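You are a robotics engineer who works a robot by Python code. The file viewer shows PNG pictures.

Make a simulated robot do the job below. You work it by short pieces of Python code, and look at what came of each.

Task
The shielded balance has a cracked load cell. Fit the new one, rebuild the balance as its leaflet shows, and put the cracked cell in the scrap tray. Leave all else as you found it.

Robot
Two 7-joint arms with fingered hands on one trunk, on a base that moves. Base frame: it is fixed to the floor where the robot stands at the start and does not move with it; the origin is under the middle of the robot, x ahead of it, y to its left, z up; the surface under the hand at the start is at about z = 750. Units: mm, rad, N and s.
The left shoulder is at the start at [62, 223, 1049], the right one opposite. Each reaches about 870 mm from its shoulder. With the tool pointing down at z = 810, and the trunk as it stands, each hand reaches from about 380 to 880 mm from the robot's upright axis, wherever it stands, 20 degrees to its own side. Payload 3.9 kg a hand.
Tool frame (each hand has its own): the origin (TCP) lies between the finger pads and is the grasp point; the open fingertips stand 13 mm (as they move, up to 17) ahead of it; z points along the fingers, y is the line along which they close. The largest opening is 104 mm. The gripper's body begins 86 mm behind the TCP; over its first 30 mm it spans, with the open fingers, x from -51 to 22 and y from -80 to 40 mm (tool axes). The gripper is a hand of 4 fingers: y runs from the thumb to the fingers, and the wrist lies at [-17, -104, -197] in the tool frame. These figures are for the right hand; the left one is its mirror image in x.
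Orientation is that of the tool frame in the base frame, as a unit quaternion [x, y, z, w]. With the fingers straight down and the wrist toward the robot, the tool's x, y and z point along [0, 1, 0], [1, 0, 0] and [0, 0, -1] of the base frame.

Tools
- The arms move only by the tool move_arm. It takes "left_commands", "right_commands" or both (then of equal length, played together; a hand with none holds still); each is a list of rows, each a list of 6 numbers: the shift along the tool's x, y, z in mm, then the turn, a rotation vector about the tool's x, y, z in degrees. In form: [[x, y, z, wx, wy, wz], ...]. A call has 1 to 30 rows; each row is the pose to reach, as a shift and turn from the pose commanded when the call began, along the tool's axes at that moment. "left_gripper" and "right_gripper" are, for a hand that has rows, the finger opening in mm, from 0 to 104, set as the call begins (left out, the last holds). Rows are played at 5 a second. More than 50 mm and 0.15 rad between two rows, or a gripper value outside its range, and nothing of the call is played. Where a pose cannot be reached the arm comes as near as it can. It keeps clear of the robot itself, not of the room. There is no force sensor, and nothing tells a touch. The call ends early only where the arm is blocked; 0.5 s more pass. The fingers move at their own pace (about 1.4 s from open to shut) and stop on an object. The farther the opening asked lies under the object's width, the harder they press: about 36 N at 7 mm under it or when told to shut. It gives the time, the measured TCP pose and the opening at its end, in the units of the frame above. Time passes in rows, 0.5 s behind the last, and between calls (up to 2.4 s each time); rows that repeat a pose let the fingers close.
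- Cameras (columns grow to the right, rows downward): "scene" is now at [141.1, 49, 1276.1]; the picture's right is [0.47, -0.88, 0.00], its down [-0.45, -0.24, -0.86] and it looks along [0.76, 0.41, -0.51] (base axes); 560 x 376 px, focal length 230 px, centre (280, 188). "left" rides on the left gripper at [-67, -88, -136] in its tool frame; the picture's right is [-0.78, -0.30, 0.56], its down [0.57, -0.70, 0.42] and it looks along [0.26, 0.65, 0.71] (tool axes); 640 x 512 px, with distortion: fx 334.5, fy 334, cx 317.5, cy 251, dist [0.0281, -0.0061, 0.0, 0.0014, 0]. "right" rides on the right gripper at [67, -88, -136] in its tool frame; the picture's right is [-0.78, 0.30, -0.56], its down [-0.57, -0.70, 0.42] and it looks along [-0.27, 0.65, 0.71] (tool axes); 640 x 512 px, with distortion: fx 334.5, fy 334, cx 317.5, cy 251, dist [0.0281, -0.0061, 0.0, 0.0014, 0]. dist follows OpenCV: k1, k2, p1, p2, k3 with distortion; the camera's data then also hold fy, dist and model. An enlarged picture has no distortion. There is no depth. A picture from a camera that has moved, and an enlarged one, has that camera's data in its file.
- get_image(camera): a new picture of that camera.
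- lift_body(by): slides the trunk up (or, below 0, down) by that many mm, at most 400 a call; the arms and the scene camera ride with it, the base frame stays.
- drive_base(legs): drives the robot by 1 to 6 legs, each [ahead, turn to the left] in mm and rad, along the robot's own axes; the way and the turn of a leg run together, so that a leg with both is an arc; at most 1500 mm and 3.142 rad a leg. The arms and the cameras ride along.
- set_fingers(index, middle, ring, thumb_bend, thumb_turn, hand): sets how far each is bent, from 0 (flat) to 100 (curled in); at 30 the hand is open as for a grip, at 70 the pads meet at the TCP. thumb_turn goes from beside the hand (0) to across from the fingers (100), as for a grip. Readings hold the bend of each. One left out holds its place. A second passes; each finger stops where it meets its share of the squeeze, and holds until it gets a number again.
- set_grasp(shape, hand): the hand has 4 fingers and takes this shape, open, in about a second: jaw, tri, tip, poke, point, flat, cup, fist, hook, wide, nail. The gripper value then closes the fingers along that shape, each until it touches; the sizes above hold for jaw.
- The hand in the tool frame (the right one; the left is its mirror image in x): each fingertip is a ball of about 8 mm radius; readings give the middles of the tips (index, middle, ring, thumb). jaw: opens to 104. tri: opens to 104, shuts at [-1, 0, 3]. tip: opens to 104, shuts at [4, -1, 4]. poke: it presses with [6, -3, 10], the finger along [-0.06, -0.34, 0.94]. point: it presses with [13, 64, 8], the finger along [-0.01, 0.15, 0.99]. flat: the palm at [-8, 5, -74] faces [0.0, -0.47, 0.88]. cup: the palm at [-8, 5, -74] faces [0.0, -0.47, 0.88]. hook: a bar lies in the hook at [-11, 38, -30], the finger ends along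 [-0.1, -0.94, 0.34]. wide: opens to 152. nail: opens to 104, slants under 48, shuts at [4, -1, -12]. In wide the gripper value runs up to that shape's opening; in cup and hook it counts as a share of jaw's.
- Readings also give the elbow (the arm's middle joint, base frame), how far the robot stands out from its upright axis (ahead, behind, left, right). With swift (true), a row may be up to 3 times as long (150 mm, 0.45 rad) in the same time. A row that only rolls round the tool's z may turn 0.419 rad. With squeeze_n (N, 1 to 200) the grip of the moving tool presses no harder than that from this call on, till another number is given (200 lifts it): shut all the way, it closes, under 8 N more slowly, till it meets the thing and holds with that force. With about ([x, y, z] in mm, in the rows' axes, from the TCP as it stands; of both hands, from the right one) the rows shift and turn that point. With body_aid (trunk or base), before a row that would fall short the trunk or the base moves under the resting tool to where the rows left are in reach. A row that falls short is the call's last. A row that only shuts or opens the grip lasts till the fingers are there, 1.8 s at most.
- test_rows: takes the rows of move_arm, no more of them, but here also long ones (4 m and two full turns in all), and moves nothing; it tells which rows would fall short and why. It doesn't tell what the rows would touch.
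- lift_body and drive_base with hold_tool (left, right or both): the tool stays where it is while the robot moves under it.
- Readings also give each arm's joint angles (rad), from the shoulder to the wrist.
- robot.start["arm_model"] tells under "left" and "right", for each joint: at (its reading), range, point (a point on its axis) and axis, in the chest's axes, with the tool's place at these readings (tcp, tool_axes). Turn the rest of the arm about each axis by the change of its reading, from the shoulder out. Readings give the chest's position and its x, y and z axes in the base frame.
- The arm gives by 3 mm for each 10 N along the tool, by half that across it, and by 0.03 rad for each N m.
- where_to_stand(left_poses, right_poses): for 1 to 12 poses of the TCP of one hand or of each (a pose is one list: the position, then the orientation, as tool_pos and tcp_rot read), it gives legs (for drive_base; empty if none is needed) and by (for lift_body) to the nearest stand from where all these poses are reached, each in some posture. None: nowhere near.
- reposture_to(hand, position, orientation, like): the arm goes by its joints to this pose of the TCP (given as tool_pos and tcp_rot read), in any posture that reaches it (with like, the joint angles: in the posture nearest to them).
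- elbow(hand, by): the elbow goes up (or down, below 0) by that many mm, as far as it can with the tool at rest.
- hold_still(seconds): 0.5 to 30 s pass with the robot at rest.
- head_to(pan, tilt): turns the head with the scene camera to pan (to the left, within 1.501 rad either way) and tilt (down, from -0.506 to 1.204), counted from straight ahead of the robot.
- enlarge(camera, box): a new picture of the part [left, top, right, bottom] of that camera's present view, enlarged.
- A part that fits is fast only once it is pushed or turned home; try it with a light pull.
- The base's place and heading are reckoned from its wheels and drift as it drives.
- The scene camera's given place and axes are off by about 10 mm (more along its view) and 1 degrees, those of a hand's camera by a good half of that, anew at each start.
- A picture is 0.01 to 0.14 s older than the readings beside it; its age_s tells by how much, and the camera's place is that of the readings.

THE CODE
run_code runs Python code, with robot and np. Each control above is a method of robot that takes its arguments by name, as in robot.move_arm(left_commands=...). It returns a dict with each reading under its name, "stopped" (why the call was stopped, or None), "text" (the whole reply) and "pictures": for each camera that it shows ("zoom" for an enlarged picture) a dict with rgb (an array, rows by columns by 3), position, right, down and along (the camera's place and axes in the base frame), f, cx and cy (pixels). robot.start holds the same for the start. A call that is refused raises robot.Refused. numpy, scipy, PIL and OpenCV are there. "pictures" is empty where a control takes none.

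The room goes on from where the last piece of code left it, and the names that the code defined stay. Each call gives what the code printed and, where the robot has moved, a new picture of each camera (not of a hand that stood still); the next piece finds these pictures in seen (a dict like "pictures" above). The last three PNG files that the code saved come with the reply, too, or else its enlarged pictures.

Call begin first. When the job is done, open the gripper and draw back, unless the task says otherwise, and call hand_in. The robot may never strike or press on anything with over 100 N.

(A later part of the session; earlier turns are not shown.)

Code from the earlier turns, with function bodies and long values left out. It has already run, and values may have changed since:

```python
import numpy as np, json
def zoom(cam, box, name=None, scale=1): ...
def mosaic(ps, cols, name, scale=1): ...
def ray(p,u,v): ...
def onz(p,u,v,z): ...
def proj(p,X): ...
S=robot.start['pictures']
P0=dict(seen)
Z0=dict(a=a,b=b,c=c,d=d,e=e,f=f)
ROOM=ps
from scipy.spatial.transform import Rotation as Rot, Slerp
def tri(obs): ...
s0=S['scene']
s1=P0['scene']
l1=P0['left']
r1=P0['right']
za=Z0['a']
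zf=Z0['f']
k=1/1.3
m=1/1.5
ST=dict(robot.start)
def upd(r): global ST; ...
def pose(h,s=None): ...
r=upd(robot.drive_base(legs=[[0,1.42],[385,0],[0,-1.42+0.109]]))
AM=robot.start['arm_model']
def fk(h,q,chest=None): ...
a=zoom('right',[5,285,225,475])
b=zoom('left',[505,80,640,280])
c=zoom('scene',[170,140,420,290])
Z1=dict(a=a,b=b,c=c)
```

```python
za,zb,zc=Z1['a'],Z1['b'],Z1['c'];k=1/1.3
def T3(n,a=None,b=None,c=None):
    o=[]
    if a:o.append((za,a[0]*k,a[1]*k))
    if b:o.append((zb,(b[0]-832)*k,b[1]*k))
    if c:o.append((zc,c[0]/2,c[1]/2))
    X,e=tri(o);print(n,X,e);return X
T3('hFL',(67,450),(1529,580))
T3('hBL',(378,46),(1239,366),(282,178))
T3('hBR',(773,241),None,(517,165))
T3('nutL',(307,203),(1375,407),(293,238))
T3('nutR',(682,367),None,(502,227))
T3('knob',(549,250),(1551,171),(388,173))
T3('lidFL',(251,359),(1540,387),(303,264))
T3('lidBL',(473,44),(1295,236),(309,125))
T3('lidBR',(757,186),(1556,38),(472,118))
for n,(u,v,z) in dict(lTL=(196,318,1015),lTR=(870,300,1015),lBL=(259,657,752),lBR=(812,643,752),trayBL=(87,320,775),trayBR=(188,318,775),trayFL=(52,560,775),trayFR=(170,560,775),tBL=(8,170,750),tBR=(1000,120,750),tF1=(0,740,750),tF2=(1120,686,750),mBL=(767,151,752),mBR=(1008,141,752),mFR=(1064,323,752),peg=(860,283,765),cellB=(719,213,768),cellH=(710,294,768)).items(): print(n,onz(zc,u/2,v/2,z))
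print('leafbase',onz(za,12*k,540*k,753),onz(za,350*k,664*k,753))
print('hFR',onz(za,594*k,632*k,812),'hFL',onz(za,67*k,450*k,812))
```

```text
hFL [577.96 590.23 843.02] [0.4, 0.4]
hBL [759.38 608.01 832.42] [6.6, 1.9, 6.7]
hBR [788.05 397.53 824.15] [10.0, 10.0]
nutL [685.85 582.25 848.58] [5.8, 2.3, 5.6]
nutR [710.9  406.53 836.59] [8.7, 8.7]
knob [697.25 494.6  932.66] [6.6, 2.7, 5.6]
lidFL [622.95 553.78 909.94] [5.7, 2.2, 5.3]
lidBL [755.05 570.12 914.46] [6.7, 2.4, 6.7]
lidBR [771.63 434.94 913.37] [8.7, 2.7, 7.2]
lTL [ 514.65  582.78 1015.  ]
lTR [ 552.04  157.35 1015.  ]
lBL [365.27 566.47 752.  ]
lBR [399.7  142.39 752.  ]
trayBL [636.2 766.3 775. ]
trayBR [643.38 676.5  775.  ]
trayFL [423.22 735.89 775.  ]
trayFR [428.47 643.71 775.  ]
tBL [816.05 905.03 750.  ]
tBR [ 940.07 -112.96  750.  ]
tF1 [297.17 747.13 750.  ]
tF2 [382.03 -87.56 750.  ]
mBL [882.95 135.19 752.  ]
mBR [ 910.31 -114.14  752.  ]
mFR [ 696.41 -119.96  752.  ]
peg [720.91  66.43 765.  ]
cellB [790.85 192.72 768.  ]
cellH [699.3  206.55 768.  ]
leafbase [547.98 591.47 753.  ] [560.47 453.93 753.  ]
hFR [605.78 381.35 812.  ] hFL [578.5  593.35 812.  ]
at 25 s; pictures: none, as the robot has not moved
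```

```python
import pickle
CMD={h:pose(h) for h in ('left','right')}
def Rz(a): return Rot.from_euler('z',a,degrees=True).as_matrix()
def Rx(a): return Rot.from_euler('x',a,degrees=True).as_matrix()
def Ry(a): return Rot.from_euler('y',a,degrees=True).as_matrix()
RD=np.array([[0,1,0],[1,0,0],[0,0,-1]],float)
def down(yaw=0,tx=0,ty=0): return Rz(yaw)@RD@Rx(tx)@Ry(ty)
def rvec(R): return Rot.from_matrix(R).as_rotvec()
def interp(a,b,n,ease=False):
    out=[];w=rvec(a[1].T@b[1])
    for i in range(1,n+1):
        s=i/n
        if ease: s=0.5*s+0.5*(0.5-0.5*np.cos(np.pi*s))
        out.append((a[0]+(b[0]-a[0])*s,a[1]@Rot.from_rotvec(w*s).as_matrix()))
    return out
def nsteps(a,b,step,ang): return max(1,int(np.ceil(max(np.linalg.norm(b[0]-a[0])/step,np.linalg.norm(rvec(a[1].T@b[1]))/ang))))
def rows_of(h,seq,base=None):
    p0,R0=base or CMD[h]
    return [[float(x) for x in np.r_[R0.T@(p-p0),np.degrees(rvec(R0.T@R))]] for p,R in seq]
LAST={}
def play(seqs,grips={},**kw):
    n=len(next(iter(seqs.values())))
    for i in range(0,n,30):
        a=dict(kw)
        for h,s in seqs.items():
            a[h+'_commands']=rows_of(h,s[i:i+30])
            if i==0 and grips.get(h) is not None: a[h+'_gripper']=float(grips[h])
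        r=upd(robot.move_arm(**a)); LAST.update(r['pictures'])
        for h,s in seqs.items():
            CMD[h]=s[i:i+30][-1]
            p,R=pose(h); e=np.linalg.norm(p-CMD[h][0]); ea=np.linalg.norm(rvec(R.T@CMD[h][1]))
            if r['stopped'] or e>8 or ea>0.06: print('!!',h,'off by',p-CMD[h][0],round(ea,3))
        if r['stopped']:
            print(r['text'][:400]); 
            for h in seqs: CMD[h]=pose(h)
            raise RuntimeError('stopped')
    return r
def go(h,p=None,R=None,step=28,ang=0.1,grip=None,hold=0,**kw):
    b=(np.array(CMD[h][0] if p is None else p,float),CMD[h][1] if R is None else R)
    n=nsteps(CMD[h],b,step,ang)
    seq=interp(CMD[h],b,n,ease=n>3)+[b]*hold
    return play({h:seq},{h:grip},**kw)
def rel(h,d,**kw): return go(h,CMD[h][0]+np.array(d,float),**kw)
def err(h):
    p,R=pose(h); return p-CMD[h][0], np.degrees(rvec(R@CMD[h][1].T))
def pic(c):
    p=robot.get_image(camera=c)['pictures'][c]; LAST[c]=p; return p
LEAF=np.array([[365,566,750],[400,142,750],[550,157,1018],[515,583,1018]],float)
def dleaf(X):
    o=LEAF[0];a=LEAF[1]-o;b=LEAF[3]-o
    X=np.atleast_2d(X)-o
    s=np.clip(X@a/(a@a),0,1);t=np.clip(X@b/(b@b),0,1)
    return np.linalg.norm(X-np.outer(s,a)-np.outer(t,b),axis=1)
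def armclear(h,q=None,chest=None):
    p,R,pts=fk(h,ST[h+'_joint angles'] if q is None else q,chest)
    seg=lambda a,b:np.linspace(a,b,15)
    sx=1 if h=='right' else -1
    cam=p+R@np.array([67*sx,-88,-136])
    return dict(upper=dleaf(seg(pts[1],pts[3])).min().round(),fore=dleaf(np.r_[seg(pts[3],pts[4]),seg(pts[4],pts[5])]).min().round(),hand=dleaf(seg(pts[5],p)).min().round(),cam=dleaf(cam).min().round())
def show(h):
    print(h,'tcp',pose(h)[0],'err',*err(h),'w',ST[h+'_width'],'q',np.array(ST[h+'_joint angles']),'elbow',ST[h+'_elbow'],{k:int(v) for k,v in armclear(h).items()},'chest',ST['chest position'])
CAL={'left':[],'right':[],'scene':[]}
def grab(h):
    p=pic(h); CAL[h].append(dict(pic=p,st={k:v for k,v in ST.items() if k!='pictures'},cmd=CMD[h])); return p
grab('right')
for p,R in [((560,380,1230),down(10)),((480,300,1200),down(-20)),((420,260,1150),down(-10,-10))]:
    t=robot.test_rows(right_commands=rows_of('right',[(np.array(p,float),R)]))
    print(t['text'])
    go('right',p,R); show('right'); grab('right')
mosaic([c['pic'] for c in CAL['right']],2,'a.png')
```

```text
every row is in reach
right fingertips at the last pose, as now bent (base frame): [[616.0, 402.0, 1227.0], [621.0, 379.0, 1226.0], [625.0, 355.0, 1230.0], [501.0, 369.0, 1229.0]]
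right tcp [ 558.6  380.6 1229.7] err [-1.4  0.6 -0.3] [-0.18  0.15  0.14] w 103.8 q [ 1.45  1.02 -1.17  2.08 -2.05  1.4  -1.85] elbow [429.0, 3.5, 1447.3] {'upper': 470, 'fore': 414, 'hand': 212, 'cam': 353} chest [82.1, 370.6, 1395.0]
every row is in reach
right fingertips at the last pose, as now bent (base frame): [[539.0, 291.0, 1197.0], [532.0, 269.0, 1196.0], [524.0, 246.0, 1200.0], [423.0, 320.0, 1200.0]]
right tcp [ 482.   298.9 1199.5] err [ 2.  -1.1 -0.5] [ 0.09  0.07 -0.11] w 103.8 q [ 1.4   1.11 -1.2   2.38 -2.07  1.76 -1.23] elbow [412.3, -19.1, 1441.9] {'upper': 479, 'fore': 410, 'hand': 190, 'cam': 335} chest [82.4, 370.8, 1395.0]
right hand would fall short: row 1 (row 1: joint 1, 4 at its end (1 is at the shoulder); short by 30.0 mm and 0.087 rad; the last pose is in reach with the trunk moved by -200.0 mm; with body_aid the robot looks for a place from which the rows are in reach)
right fingertips at the last pose, as now bent (base frame): [[480.0, 261.0, 1158.0], [477.0, 238.0, 1157.0], [472.0, 215.0, 1161.0], [362.0, 270.0, 1139.0]]
!! right off by [23.4 14.6 16.1] 0.085
right tcp [ 443.4  274.6 1166.1] err [23.4 14.6 16.1] [ 0.9   3.46 -3.33] w 103.8 q [ 2.86  0.31 -2.37  2.51 -1.88  0.64 -0.31] elbow [263.8, 268.2, 1687.2] {'upper': 564, 'fore': 401, 'hand': 179, 'cam': 326} chest [80.5, 373.7, 1395.6]
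at 32 s; pictures: scene, right, a.png
```

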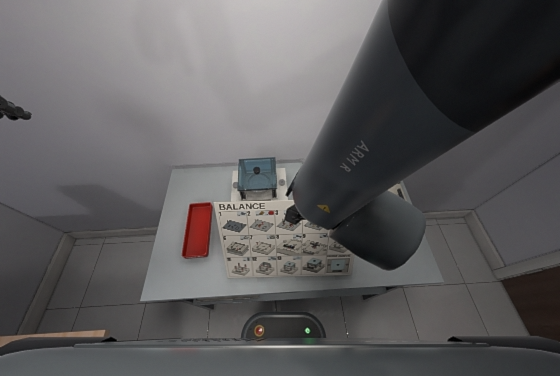

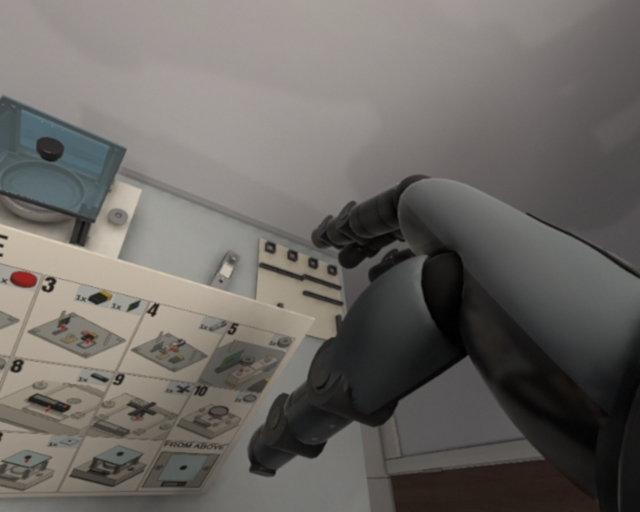

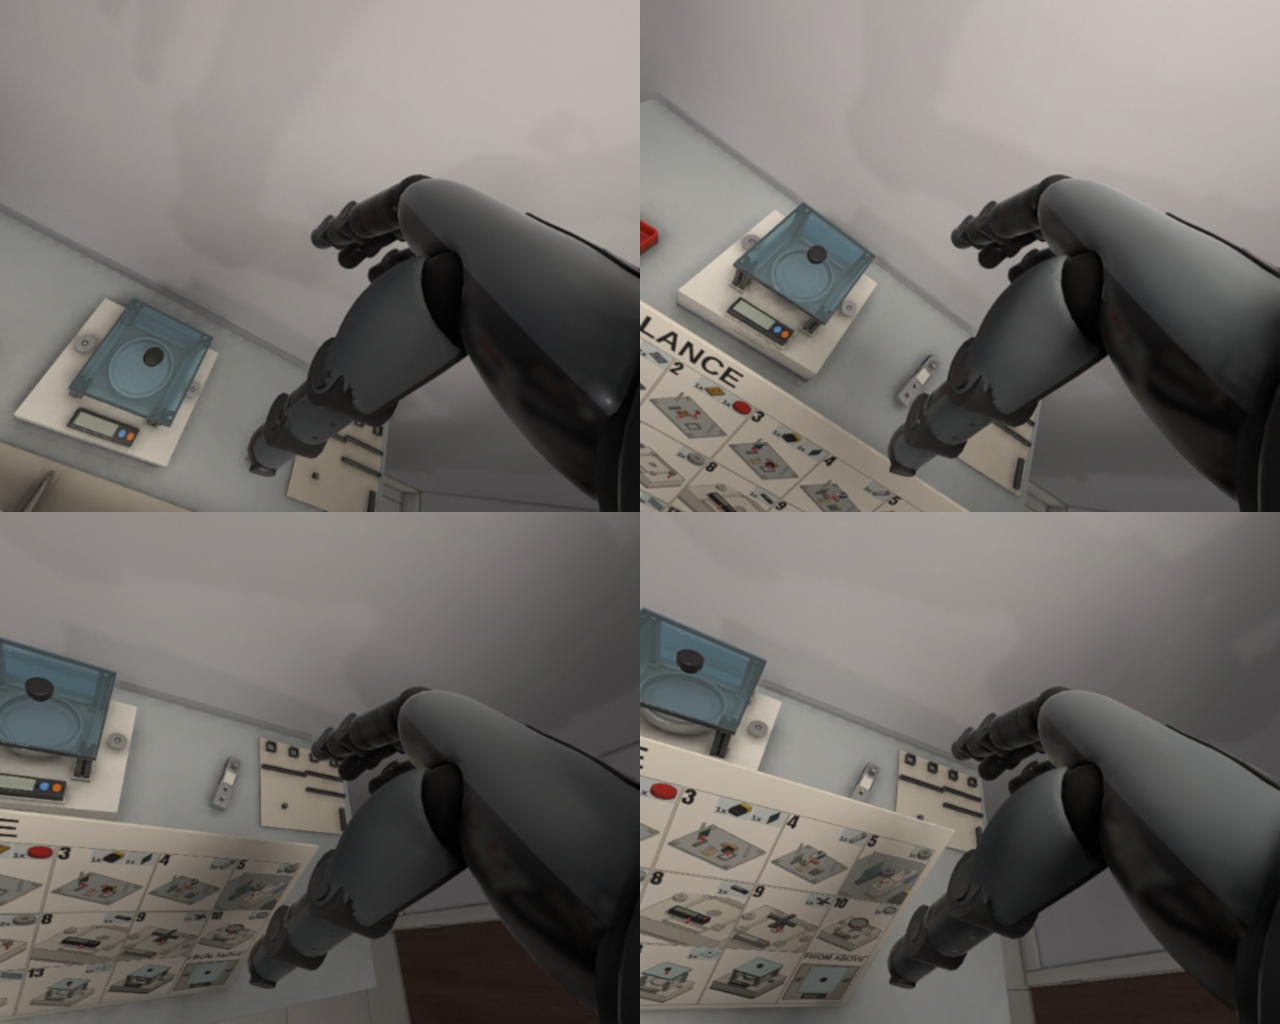

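```python
def quat(R): return [float(x) for x in Rot.from_matrix(R).as_quat()]
def repost(h,p,R,like=None):
    a=dict(hand=h,position=[float(x) for x in p],orientation=quat(R))
    if like is not None: a['like']=[float(x) for x in like]
    r=upd(robot.reposture_to(**a)); CMD[h]=(np.array(p,float),R); return r
def test(seqs):
    a={}
    for h,s in seqs.items():
        if len(s)>30: s=[s[int(round(i))] for i in np.linspace(0,len(s)-1,30)]
        a[h+'_commands']=rows_of(h,s)
    t=robot.test_rows(**a)['text']
    return t.startswith('every row is in reach'),t
def go(h,p=None,R=None,step=28,ang=0.1,grip=None,hold=0,check=True,**kw):
    b=(np.array(CMD[h][0] if p is None else p,float),CMD[h][1] if R is None else R)
    n=nsteps(CMD[h],b,step,ang)
    seq=interp(CMD[h],b,n,ease=n>3)+[b]*hold
    if check:
        ok,t=test({h:seq})
        if not ok: raise RuntimeError(t)
    return play({h:seq},{h:grip},**kw)
repost('right',(540,330,1230),down(0),like=[1.45,1.02,-1.17,2.08,-2.05,1.4,-1.85]); show('right')
print(ST['robot x, y, heading'])
def camtool(h,p):
    return np.array(p['position']),np.array([p['right'],p['down'],p['along']]).T
for d in [(0,0,0),(0,0,5),(0,0,-5),(5,0,0),(-5,0,0),(0,5,0),(0,-5,0),(0,0,0)]:
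    rel('right',d); p=grab('right'); c,C=camtool('right',p); tp,R=pose('right'); f=fk('right',ST['right_joint angles'])
    Rc=CMD['right'][1]
    print('tcp-cmd',tp-CMD['right'][0],'fk-cmd',f[0]-CMD['right'][0],'cam in cmd',Rc.T@(c-CMD['right'][0]),'rot',np.degrees(rvec(Rc.T@R)),np.degrees(rvec(Rc.T@f[1])),np.degrees(rvec(Rc.T@C)),ST['chest position'],ST['robot x, y, heading'])
```

```text
right tcp [ 540.5  330.6 1229.1] err [ 0.5  0.6 -0.9] [0.16 0.   0.  ] w 103.8 q [ 1.43  1.16 -1.16  2.21 -2.04  1.48 -1.7 ] elbow [404.3, -25.8, 1456.9] {'upper': 492, 'fore': 420, 'hand': 211, 'cam': 355} chest [82.2, 371.3, 1396.3]
[78.7, 371.9, 0.057]
tcp-cmd [ 0.5  0.6 -1. ] fk-cmd [ 0.05  0.34 -1.74] cam in cmd [  67.2  -87.7 -135.7] rot [0.   0.16 0.  ] [ 0.09  0.09 -0.01] [-35.88  47.04 139.8 ] [82.3, 370.9, 1396.3] [78.7, 371.9, 0.057]
tcp-cmd [-0.9  0.4 -0.9] fk-cmd [ 0.05  0.64 -1.31] cam in cmd [  66.9  -90.3 -135. ] rot [0. 0. 0.] [ 0.   -0.    0.01] [-36.03  46.93 139.79] [82.2, 371.1, 1396.3] [78.7, 371.9, 0.057]
tcp-cmd [1.1 0.9 0.3] fk-cmd [-0.15  0.95 -1.22] cam in cmd [  68.5  -88.9 -136.5] rot [0.   0.16 0.  ] [ 0.03  0.01 -0.09] [-35.92  46.99 139.8 ] [82.3, 371.0, 1396.3] [78.7, 371.9, 0.057]
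tcp-cmd [-0.2  1.4 -0.1] fk-cmd [-0.09  1.38 -0.86] cam in cmd [  68.8  -88.7 -136.3] rot [ 0.08  0.08 -0.16] [ 0.07  0.08 -0.  ] [-35.89  46.96 139.72] [82.5, 371.1, 1396.3] [78.7, 371.9, 0.057]
tcp-cmd [-0.3  2.  -0.4] fk-cmd [-0.39  1.88 -1.31] cam in cmd [  69.2  -90.2 -136. ] rot [0.   0.16 0.  ] [-0.03  0.11 -0.03] [-35.8   46.98 139.89] [82.2, 371.0, 1396.3] [78.7, 371.9, 0.057]
tcp-cmd [1.1 2.  0.3] fk-cmd [ 0.21  1.25 -1.19] cam in cmd [  67.9  -88.6 -135.8] rot [0.   0.16 0.  ] [ 0.08  0.08 -0.07] [-35.84  47.09 139.79] [82.3, 371.1, 1396.3] [78.7, 371.9, 0.057]
tcp-cmd [ 1.1 -0.3  0.3] fk-cmd [ 1.32  1.13 -0.59] cam in cmd [  67.8  -87.9 -136. ] rot [ 0.    0.16 -0.16] [-0.03  0.03  0.01] [-35.78  46.97 139.82] [82.4, 372.0, 1397.2] [78.7, 371.9, 0.057]
tcp-cmd [1.4 0.  0.2] fk-cmd [ 1.07  2.2  -0.83] cam in cmd [  68.2  -87.6 -135.9] rot [0.   0.16 0.  ] [ 0.01  0.02 -0.1 ] [-35.81  46.93 139.83] [82.6, 372.4, 1397.2] [78.7, 371.9, 0.057]
at 39 s; pictures: scene, right
```

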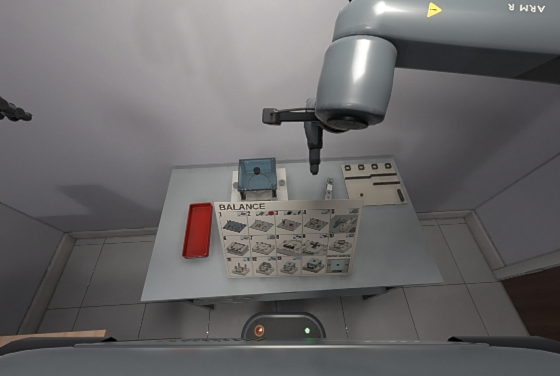

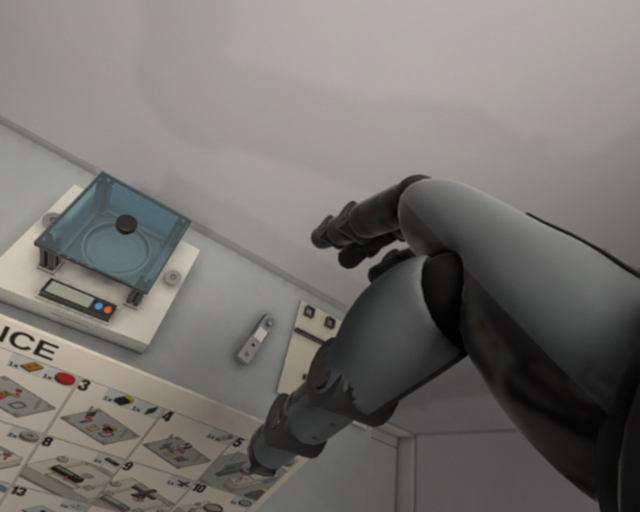

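```python
def chest_at(z=None,dx=0,dy=0):
    c=np.array(ST['chest position'],float).copy();C=np.array(ST['chest axes']).T
    if z is not None:c[2]=z
    return c+C@np.array([dx,dy,0]),C
def fkj(h,q,chest):
    m=AM[h]; R=np.eye(3); t=np.zeros(3); pts=[];axs=[]
    for i in range(7):
        p=AMP[h][i];a=AMA[h][i]
        pts.append(R@p+t);axs.append(R@a)
        th=q[i]-m['at'][i];K=AMK[h][i]
        Ri=np.eye(3)+np.sin(th)*K+(1-np.cos(th))*K@K
        t=t+R@(p-Ri@p); R=R@Ri
    c,C=chest
    tcp=C@(R@np.array(m['tcp'])+t)+c; Rt=C@R@np.array(m['tool_axes']).T
    pts=np.array(pts)@C.T+c;axs=np.array(axs)@C.T
    J=np.r_[np.cross(axs,tcp-pts).T,axs.T*300]
    return tcp,Rt,pts,J
AMP={h:np.array(AM[h]['point'],float) for h in AM};AMA={h:np.array(AM[h]['axis'])/np.linalg.norm(AM[h]['axis'],axis=1)[:,None] for h in AM}
AMK={h:[np.array([[0,-a[2],a[1]],[a[2],0,-a[0]],[-a[1],a[0],0]]) for a in AMA[h]] for h in AM}
LIM=np.array(AM['left']['range'])
def ik(h,p,R,q0,chest,it=60):
    q=np.array(q0,float)
    for _ in range(it):
        t,Rt,pts,J=fkj(h,q,chest)
        e=np.r_[p-t,rvec(R@Rt.T)*300]
        if np.linalg.norm(e)<0.5: return q
        dq=J.T@np.linalg.solve(J@J.T+100*np.eye(6),e)
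        s=np.abs(dq).max()
        q=np.clip(q+dq*min(1,0.4/s),LIM[:,0]+0.03,LIM[:,1]-0.03)
    return None
rng=np.random.default_rng(0)
def iks(h,p,R,chest,n=25):
    out=[]
    for _ in range(n):
        q=ik(h,np.array(p,float),R,rng.uniform(LIM[:,0],LIM[:,1]),chest)
        if q is not None: out.append(q)
    return out
YAW=6.3;BO=np.array([712,490,0.])
def B(u,v,z): return BO+Rz(YAW)@np.array([u,v,z],float)
cases={'lid':('right',B(0,0,915),down(YAW+20)),'pan':('right',B(-45,0,845),down(YAW,15)),'nutR0':('right',B(0,-90,828),down(YAW)),'nutR90':('right',B(0,-90,828),down(YAW+90)),'nutL0':('left',B(0,90,828),down(YAW)),
'cell':('right',B(-35,0,785),down(YAW+90)),'cellL':('left',B(-35,0,785),down(YAW-90)),'cnut45':('right',B(-65,0,800),down(YAW+45)),'cnut120':('right',B(-65,0,800),down(YAW+120)),'houseR':('right',B(-15,-115,790),down(YAW+90)),'houseL':('left',B(-15,115,790),down(YAW-90)),'parkL':('left',B(-15,115-240,790),down(YAW-90))}
print(Rx(15)@np.array([0,0,1]), down(0,15)@np.array([-17,-104,-197]))
for z,dx in [(1180,0),(1260,0),(1340,0),(1260,60)]:
    print('chest',z,dx)
    for n,(h,p,R) in cases.items():
        ch=chest_at(z,dx);Q=iks(h,p,R,ch,14)
        if not Q: print('  ',n,'none');continue
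        cl=[armclear(h,q,ch) for q in Q]; f=[min(c['fore'],c['upper']) for c in cl]; i=int(np.argmax(f))
        print('  ',n,len(Q),'clear',min(f),max(f),'hand',cl[i]['hand'],'cam',cl[i]['cam'],Q[i])
```

```text
[ 0.   -0.26  0.97] [-49.47 -17.   217.2 ]
chest 1180 0
   lid 3 clear 29.0 135.0 hand 128.0 cam 89.0 [ 1.7   0.52 -1.76  1.21 -1.7   0.71 -2.34]
   pan 6 clear 8.0 103.0 hand 102.0 cam 94.0 [ 1.68  0.35 -1.88  1.07 -1.51  0.9  -2.08]
   nutR0 5 clear 6.0 83.0 hand 87.0 cam 115.0 [ 1.99  0.26 -2.54  1.24 -1.4   0.33 -1.72]
   nutR90 7 clear 8.0 122.0 hand 209.0 cam 138.0 [ 1.65  0.37 -2.54  0.89  0.44  0.87  1.2 ]
   nutL0 5 clear 5.0 71.0 hand 82.0 cam 114.0 [ 1.68  0.96 -2.28  1.79  0.6  -0.61  1.96]
   cell 7 clear 6.0 100.0 hand 177.0 cam 125.0 [ 1.7   0.06 -2.4   0.72 -2.83 -0.78 -1.57]
   cellL 9 clear 8.0 117.0 hand 172.0 cam 121.0 [ 1.73  0.47 -2.41  1.08 -2.83 -0.72 -1.77]
   cnut45 7 clear 6.0 44.0 hand 68.0 cam 53.0 [ 1.38  0.56 -1.68  1.28 -1.72  0.48 -2.86]
   cnut120 7 clear 8.0 98.0 hand 189.0 cam 139.0 [ 1.64 -0.07 -2.49  0.45 -2.83 -1.23 -1.89]
   houseR 8 clear 8.0 118.0 hand 199.0 cam 143.0 [ 1.67  0.27 -2.43  0.77 -2.83 -0.89 -1.73]
   houseL 6 clear 138.0 173.0 hand 214.0 cam 162.0 [ 1.5   0.81 -2.41  1.08  0.22  0.84  1.05]
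   parkL 8 clear 4.0 57.0 hand 194.0 cam 139.0 [ 1.3   0.38 -1.77  0.69 -0.54  0.82  1.68]
chest 1260 0
   lid 6 clear 61.0 135.0 hand 128.0 cam 89.0 [ 1.87  0.3  -2.35  1.45  0.89 -0.35  1.86]
   pan 5 clear 31.0 53.0 hand 102.0 cam 94.0 [ 0.9   0.13 -0.74  1.   -2.69  1.29 -2.41]
   nutR0 5 clear 6.0 83.0 hand 87.0 cam 115.0 [ 1.58  0.37 -2.1   1.08 -1.95  0.57 -1.68]
   nutR90 9 clear 46.0 122.0 hand 209.0 cam 138.0 [ 1.39  0.01 -2.54  0.19 -2.81 -1.09 -1.65]
   nutL0 4 clear 31.0 75.0 hand 82.0 cam 114.0 [ 1.24  0.9  -1.67  1.37 -2.29  0.68 -1.87]
   cell 4 clear 28.0 55.0 hand 177.0 cam 125.0 [ 1.36 -0.31  2.5   0.59  1.83  1.05  1.07]
   cellL 5 clear 7.0 93.0 hand 171.0 cam 121.0 [ 1.1   0.62 -1.47  1.09  2.1  -0.76 -1.22]
   cnut45 7 clear 6.0 54.0 hand 68.0 cam 53.0 [ 1.78  0.03 -2.48  1.11 -2.4  -0.03 -1.31]
   cnut120 none
   houseR 8 clear 26.0 94.0 hand 199.0 cam 143.0 [ 1.32  0.04 -2.51  0.19 -2.83 -1.06 -1.72]
   houseL 8 clear 56.0 162.0 hand 214.0 cam 162.0 [ 1.21  0.7  -1.72  0.87  2.59 -0.89 -1.63]
   parkL 5 clear 37.0 91.0 hand 193.0 cam 139.0 [ 1.31  0.   -1.92  0.28  2.77 -0.88 -1.45]
chest 1340 0
   lid 5 clear 91.0 135.0 hand 128.0 cam 89.0 [ 1.51  0.26 -1.99  0.9  -1.72  0.44 -2.26]
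   pan 5 clear 56.0 97.0 hand 102.0 cam 94.0 [ 1.32  0.14 -1.94  1.03  1.13 -0.78  1.49]
   nutR0 10 clear 21.0 82.0 hand 88.0 cam 115.0 [ 1.38  0.22 -2.11  0.8  -1.99  0.49 -1.74]
   nutR90 none
   nutL0 9 clear 14.0 80.0 hand 82.0 cam 114.0 [ 1.55  0.37 -2.54  1.09 -2.23  0.29 -1.09]
   cell none
   cellL 4 clear 51.0 77.0 hand 171.0 cam 121.0 [ 0.95  0.27 -1.18  0.52  1.96 -0.9  -1.51]
   cnut45 5 clear 6.0 45.0 hand 68.0 cam 53.0 [ 1.24  0.21 -2.22  0.87 -0.33  0.    2.29]
   cnut120 none
   houseR none
   houseL none
   parkL none
chest 1260 60
   lid 6 clear 41.0 135.0 hand 128.0 cam 89.0 [ 1.31  0.54 -1.41  1.41 -2.24  0.91 -2.18]
   pan 6 clear 17.0 104.0 hand 102.0 cam 94.0 [ 1.46  0.35 -1.74  1.2  -1.9   0.95 -1.85]
   nutR0 5 clear 6.0 31.0 hand 88.0 cam 115.0 [ 0.71  0.49 -0.9   1.47 -2.8   1.15 -2.19]
   nutR90 11 clear 7.0 178.0 hand 209.0 cam 138.0 [ 1.66  0.27 -2.39  0.96 -2.83 -0.7  -1.77]
   nutL0 5 clear 50.0 80.0 hand 82.0 cam 114.0 [ 1.67  0.8  -2.54  1.79  0.21 -0.6   2.5 ]
   cell 6 clear 7.0 132.0 hand 177.0 cam 125.0 [ 1.61  0.05 -2.39  0.87 -2.8  -0.58 -1.7 ]
   cellL 9 clear 4.0 141.0 hand 171.0 cam 121.0 [ 1.59  0.49 -2.36  1.19 -2.83 -0.53 -1.91]
   cnut45 7 clear 5.0 62.0 hand 68.0 cam 53.0 [ 1.59  0.34 -2.11  1.35 -2.2   0.25 -1.97]
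   cnut120 8 clear 9.0 141.0 hand 189.0 cam 138.0 [ 1.62 -0.05 -2.47  0.73 -2.83 -0.96 -1.99]
   houseR 4 clear 43.0 143.0 hand 199.0 cam 143.0 [ 1.44  0.47 -2.02  1.09  2.83 -0.61 -1.55]
   houseL 9 clear 70.0 190.0 hand 214.0 cam 162.0 [ 1.37  0.84 -2.38  1.23  0.27  0.66  0.87]
   parkL 8 clear 7.0 149.0 hand 194.0 cam 139.0 [ 1.6   0.15 -2.37  0.9  -2.83 -0.56 -1.66]
at 39 s; pictures: none, as the robot has not moved
```

```python
CAMR={'right':Rot.from_rotvec(np.radians([-35.86,46.98,139.81])).as_matrix()}
CAMP={'right':np.array([67.4,-88.0,-136.0]),'left':np.array([-67.4,-88.0,-136.0])}
CAMR['left']=np.diag([-1,1,1])@CAMR['right']@np.diag([-1,1,1])
def aim(h,R,X,uv,dist):
    d=np.array([(uv[0]-317.5)/334.5,(uv[1]-251)/334,1]);d/=np.linalg.norm(d)
    return np.array(X,float)-R@CAMR[h]@d*dist-R@CAMP[h]
CAL['right']=CAL['right'][:4]+CAL['right'][-1:]
upd(robot.lift_body(by=-110))
for h in CMD: CMD[h]=pose(h)
show('right');show('left')
for p,R in [((500,250,1110),down(25,10)),((540,200,1120),down(55,15)),((600,250,1130),down(80,10)),((560,330,1130),down(35,25)),((520,400,1120),down(0,25)),((500,440,1120),down(-20,20,10)),((560,380,1150),down(10,35,-15)),((640,300,1120),down(45,30,-10))]:
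    try: go('right',p,R)
    except RuntimeError as e: print(e); continue
    show('right'); grab('right')
mosaic([c['pic'] for c in CAL['right'][5:]],3,'a.png')
```

```text
right tcp [ 542.2  329.9 1121. ] err [0. 0. 0.] [0. 0. 0.] w 103.8 q [ 1.42  1.15 -1.14  2.21 -2.04  1.49 -1.7 ] elbow [404.1, -27.6, 1341.4] {'upper': 398, 'fore': 316, 'hand': 103, 'cam': 251} chest [81.9, 370.5, 1285.4]
left tcp [ 453.   850.5 1202.4] err [0. 0. 0.] [0. 0. 0.] w 103.8 q [-0.37  1.11  0.9   2.33  1.37 -1.6   0.3 ] elbow [68.6, 861.5, 1187.4] {'upper': 468, 'fore': 490, 'hand': 331, 'cam': 404} chest [81.9, 370.5, 1285.4]
right tcp [ 497.3  251.  1108.9] err [-2.7  1.  -1.1] [-0.13 -0.14  0.35] w 103.8 q [ 1.24  1.6  -1.09  2.31 -1.67  1.12 -2.45] elbow [301.2, -103.9, 1357.1] {'upper': 454, 'fore': 320, 'hand': 101, 'cam': 272} chest [82.2, 370.6, 1285.4]
right hand would fall short: row 4, 5, 6 (row 4: joint 7 at its end (1 is at the shoulder); short by 7.0 mm and 0.052 rad; another posture of the arm reaches the last pose; with body_aid the robot looks for a place from which the rows are in reach)
right fingertips at the last pose, as now bent (base frame): [[561.0, 253.0, 1101.0], [580.0, 241.0, 1100.0], [600.0, 228.0, 1104.0], [505.0, 153.0, 1134.0]]
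right hand would fall short: row 5, 6, 7, 8, 9, 10 (row 5: joint 7 at its end (1 is at the shoulder); short by 11.0 mm and 0.122 rad; another posture of the arm reaches the last pose; with body_aid the robot looks for a place from which the rows are in reach)
right fingertips at the last pose, as now bent (base frame): [[596.0, 309.0, 1116.0], [619.0, 306.0, 1115.0], [643.0, 303.0, 1118.0], [588.0, 192.0, 1139.0]]
right tcp [ 556.8  330.2 1128.6] err [-3.2  0.2 -1.4] [-0.14  0.27 -0.29] w 103.8 q [ 1.44  1.05 -1.19  1.77 -1.54  1.43 -2.67] elbow [420.7, -0.6, 1334.4] {'upper': 379, 'fore': 330, 'hand': 112, 'cam': 273} chest [81.8, 370.5, 1286.2]
right tcp [ 519.1  402.9 1118. ] err [-0.9  2.9 -2. ] [-0.06  0.07  0.1 ] w 103.8 q [ 1.53  0.87 -1.25  1.81 -1.64  1.54 -1.83] elbow [451.3, 47.2, 1342.3] {'upper': 358, 'fore': 323, 'hand': 100, 'cam': 262} chest [82.2, 370.8, 1286.2]
right tcp [ 500.   440.5 1117.3] err [ 0.   0.5 -2.7] [-0.26 -0.02 -0.04] w 103.8 q [ 1.55  0.81 -1.24  1.94 -1.75  1.53 -1.21] elbow [458.3, 64.5, 1347.0] {'upper': 354, 'fore': 324, 'hand': 103, 'cam': 269} chest [81.9, 370.9, 1286.2]
right tcp [ 557.2  381.1 1148.5] err [-2.8  1.1 -1.5] [-0.08  0.05  0.04] w 103.8 q [ 1.64  0.71 -1.29  1.46 -1.56  1.76 -2.35] elbow [462.3, 96.6, 1357.4] {'upper': 356, 'fore': 349, 'hand': 134, 'cam': 275} chest [82.3, 370.8, 1286.2]
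right hand would fall short: row 6 (row 6: joint 7 at its end (1 is at the shoulder); short by 15.0 mm and 0.07 rad; another posture of the arm reaches the last pose; with body_aid the robot looks for a place from which the rows are in reach)
right fingertips at the last pose, as now bent (base frame): [[665.0, 343.0, 1085.0], [682.0, 328.0, 1087.0], [702.0, 315.0, 1094.0], [601.0, 263.0, 1148.0]]
at 49 s; pictures: scene, right, left, a.png
```

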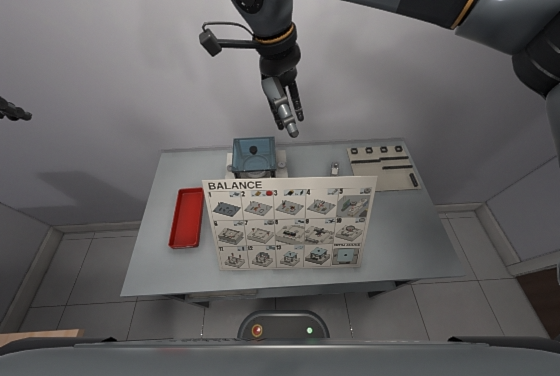

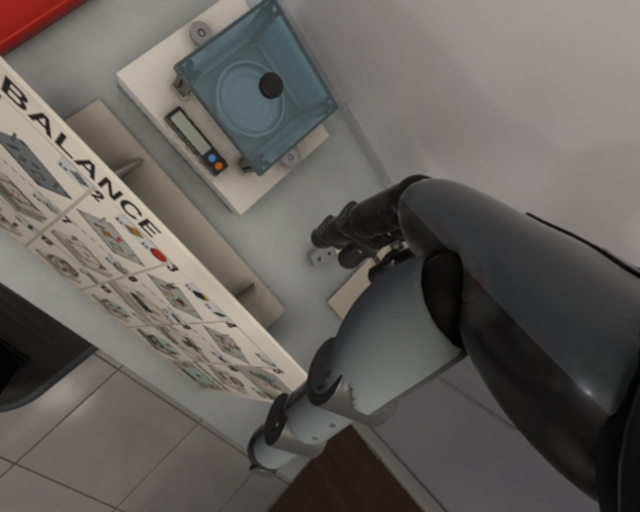

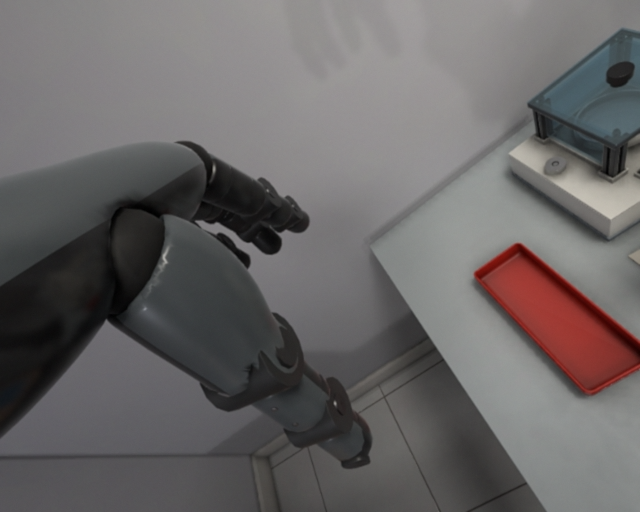

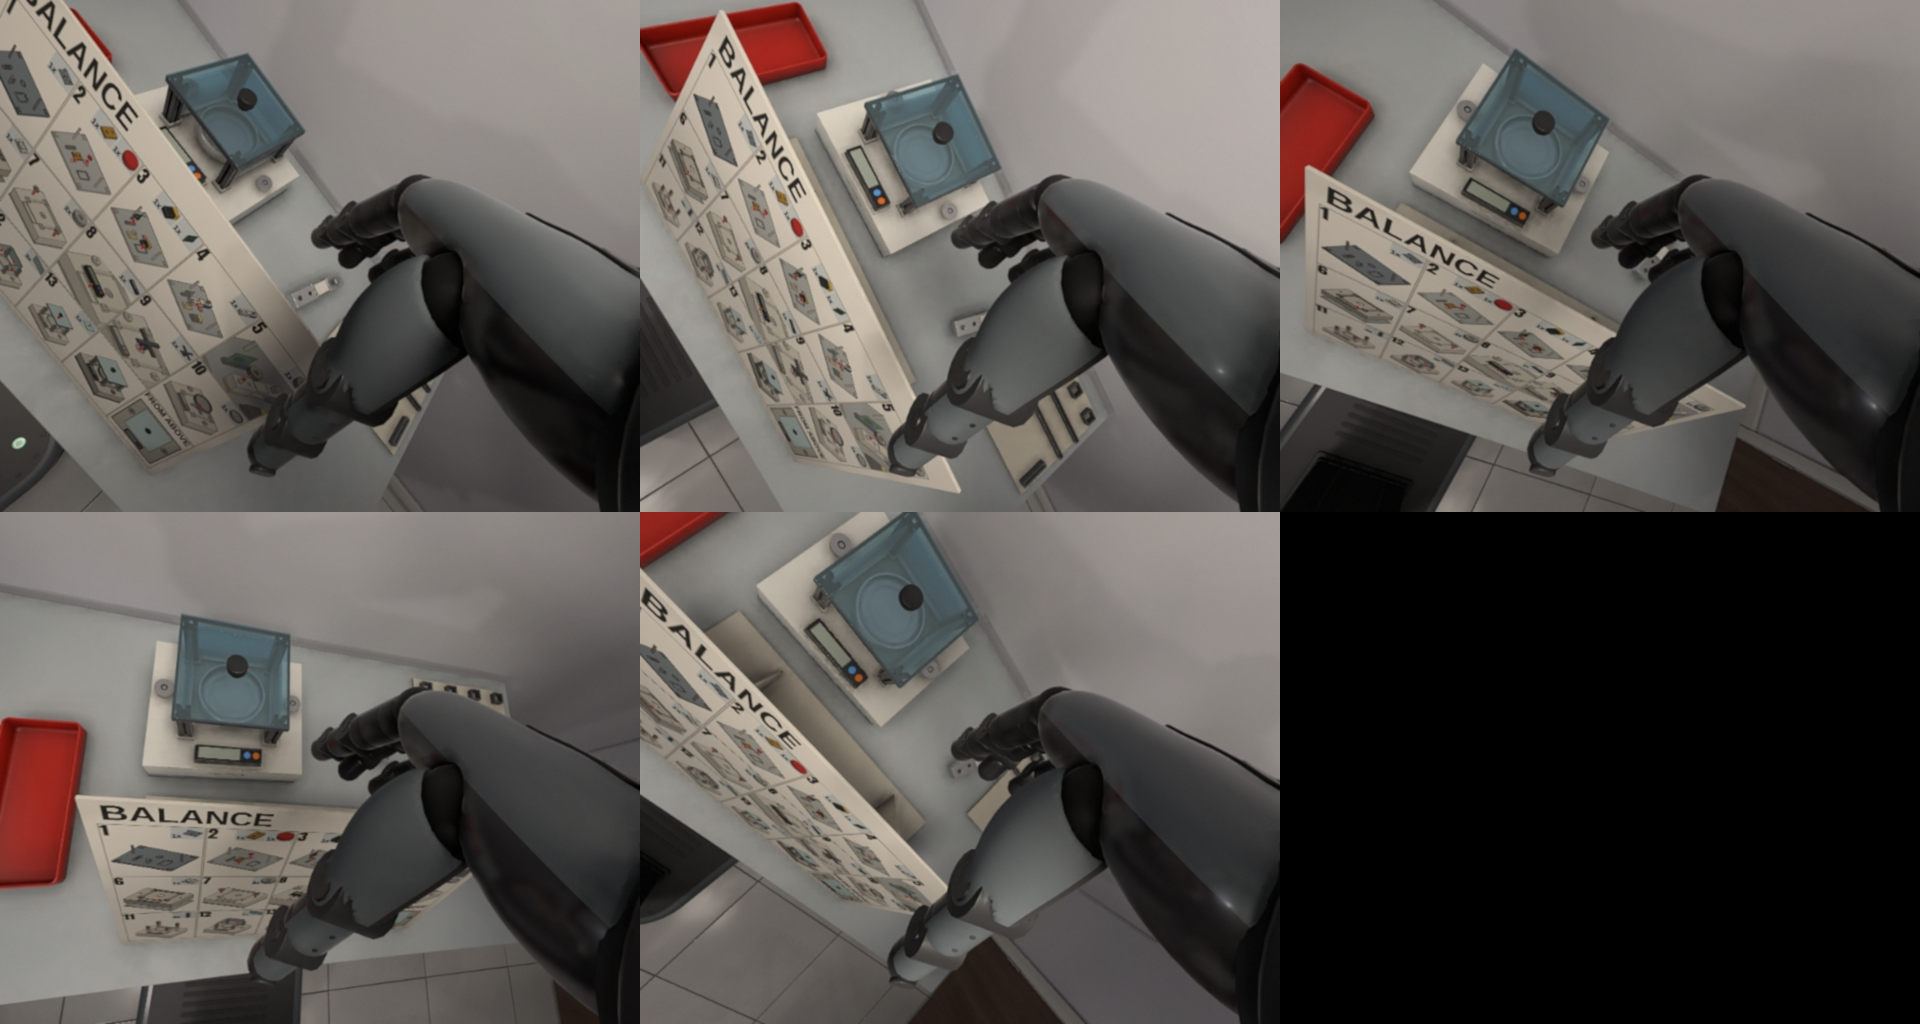

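```python
go('right',(580,30,1150),down(0)); show('right')
repost('left',(540,700,1200),down(0),like=[1.42,1.15,-1.14,2.21,-2.04,1.49,-1.7]); show('left'); grab('left')
for p,R in [((520,620,1130),down(-20,10)),((570,640,1130),down(-30,25)),((520,540,1120),down(5,25)),((490,470,1120),down(25,15,-10)),((580,560,1150),down(0,35,15)),((600,480,1250),down(10,10,0)),((520,430,1200),down(0,0,0)),((600,600,1110),down(-15,30,0))]:
    try: go('left',p,R)
    except RuntimeError as e: print(str(e)[:200]); continue
    show('left'); grab('left')
mosaic([c['pic'] for c in CAL['left']],3,'a.png')
```

```text
right tcp [ 578.3   29.2 1149.8] err [-1.7 -0.8 -0.2] [-0.16 -0.    0.08] w 103.8 q [ 1.25  2.11 -1.3   2.07 -1.48  0.81 -2.74] elbow [160.2, -113.0, 1405.2] {'upper': 462, 'fore': 368, 'hand': 188, 'cam': 282} chest [81.8, 370.4, 1285.9]
left tcp [ 539.8  701.1 1198.7] err [-0.2  1.1 -1.3] [ 0.   -0.32  0.  ] w 103.9 q [ 1.12  2.06 -0.98  2.11 -1.4   0.93 -2.72] elbow [124.8, 859.8, 1411.6] {'upper': 453, 'fore': 409, 'hand': 217, 'cam': 327} chest [82.2, 370.7, 1285.8]
left tcp [ 521.1  621.7 1130. ] err [1.1 1.7 0. ] [ 0.19 -0.15  0.04] w 103.9 q [ 1.07  1.78 -0.99  2.12 -1.45  1.03 -2.87] elbow [196.3, 873.9, 1370.7] {'upper': 453, 'fore': 337, 'hand': 119, 'cam': 272} chest [81.8, 370.9, 1285.8]
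left hand would fall short: row 3, 4 (row 3: joint 7 at its end (1 is at the shoulder); short by 16.0 mm and 0.087 rad; another posture of the arm reaches the last pose; with body_aid the robot looks 
left tcp [ 521.6  542.2 1120.3] err [1.6 2.2 0.3] [ 0.35  0.28 -0.02] w 103.9 q [ 1.31  1.34 -1.11  1.98 -1.59  1.49 -2.17] elbow [314.2, 834.0, 1339.6] {'upper': 431, 'fore': 325, 'hand': 103, 'cam': 264} chest [81.8, 370.1, 1285.1]
left tcp [ 490.6  468.4 1119.7] err [ 0.6 -1.6 -0.3] [-0.18 -0.54  0.15] w 103.9 q [ 1.35  1.26 -1.08  2.25 -1.79  1.49 -1.38] elbow [332.7, 824.3, 1337.1] {'upper': 424, 'fore': 330, 'hand': 109, 'cam': 275} chest [81.4, 369.9, 1285.1]
left tcp [ 580.6  561.7 1149.8] err [ 0.6  1.7 -0.2] [-0.13  0.26  0.37] w 103.9 q [ 1.47  1.06 -1.19  1.55 -1.62  1.77 -2.57] elbow [377.5, 779.8, 1344.0] {'upper': 399, 'fore': 351, 'hand': 148, 'cam': 282} chest [81.6, 370.3, 1285.1]
left tcp [ 599.   480.5 1251.9] err [-1.   0.5  1.9] [ 0.13 -0.14 -0.24] w 103.9 q [ 1.61  1.1  -1.03  1.73 -1.7   1.66 -2.06] elbow [370.7, 780.4, 1382.0] {'upper': 421, 'fore': 423, 'hand': 246, 'cam': 384} chest [81.6, 369.4, 1283.9]
left tcp [ 518.3  430.  1198. ] err [-1.7  0.  -2. ] [-0.16 -0.   -0.  ] w 103.9 q [ 1.57  1.13 -1.05  2.16 -1.84  1.55 -1.81] elbow [363.8, 787.3, 1372.3] {'upper': 422, 'fore': 393, 'hand': 180, 'cam': 333} chest [81.6, 370.9, 1284.8]
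left tcp [ 599.5  600.9 1110.1] err [-0.5  0.9  0.1] [0.24 0.24 0.05] w 103.9 q [ 1.29  1.22 -1.14  1.55 -1.53  1.49 -2.85] elbow [340.1, 819.3, 1320.2] {'upper': 412, 'fore': 327, 'hand': 126, 'cam': 260} chest [81.8, 371.0, 1284.8]
at 70 s; pictures: scene, right, left, a.png
```

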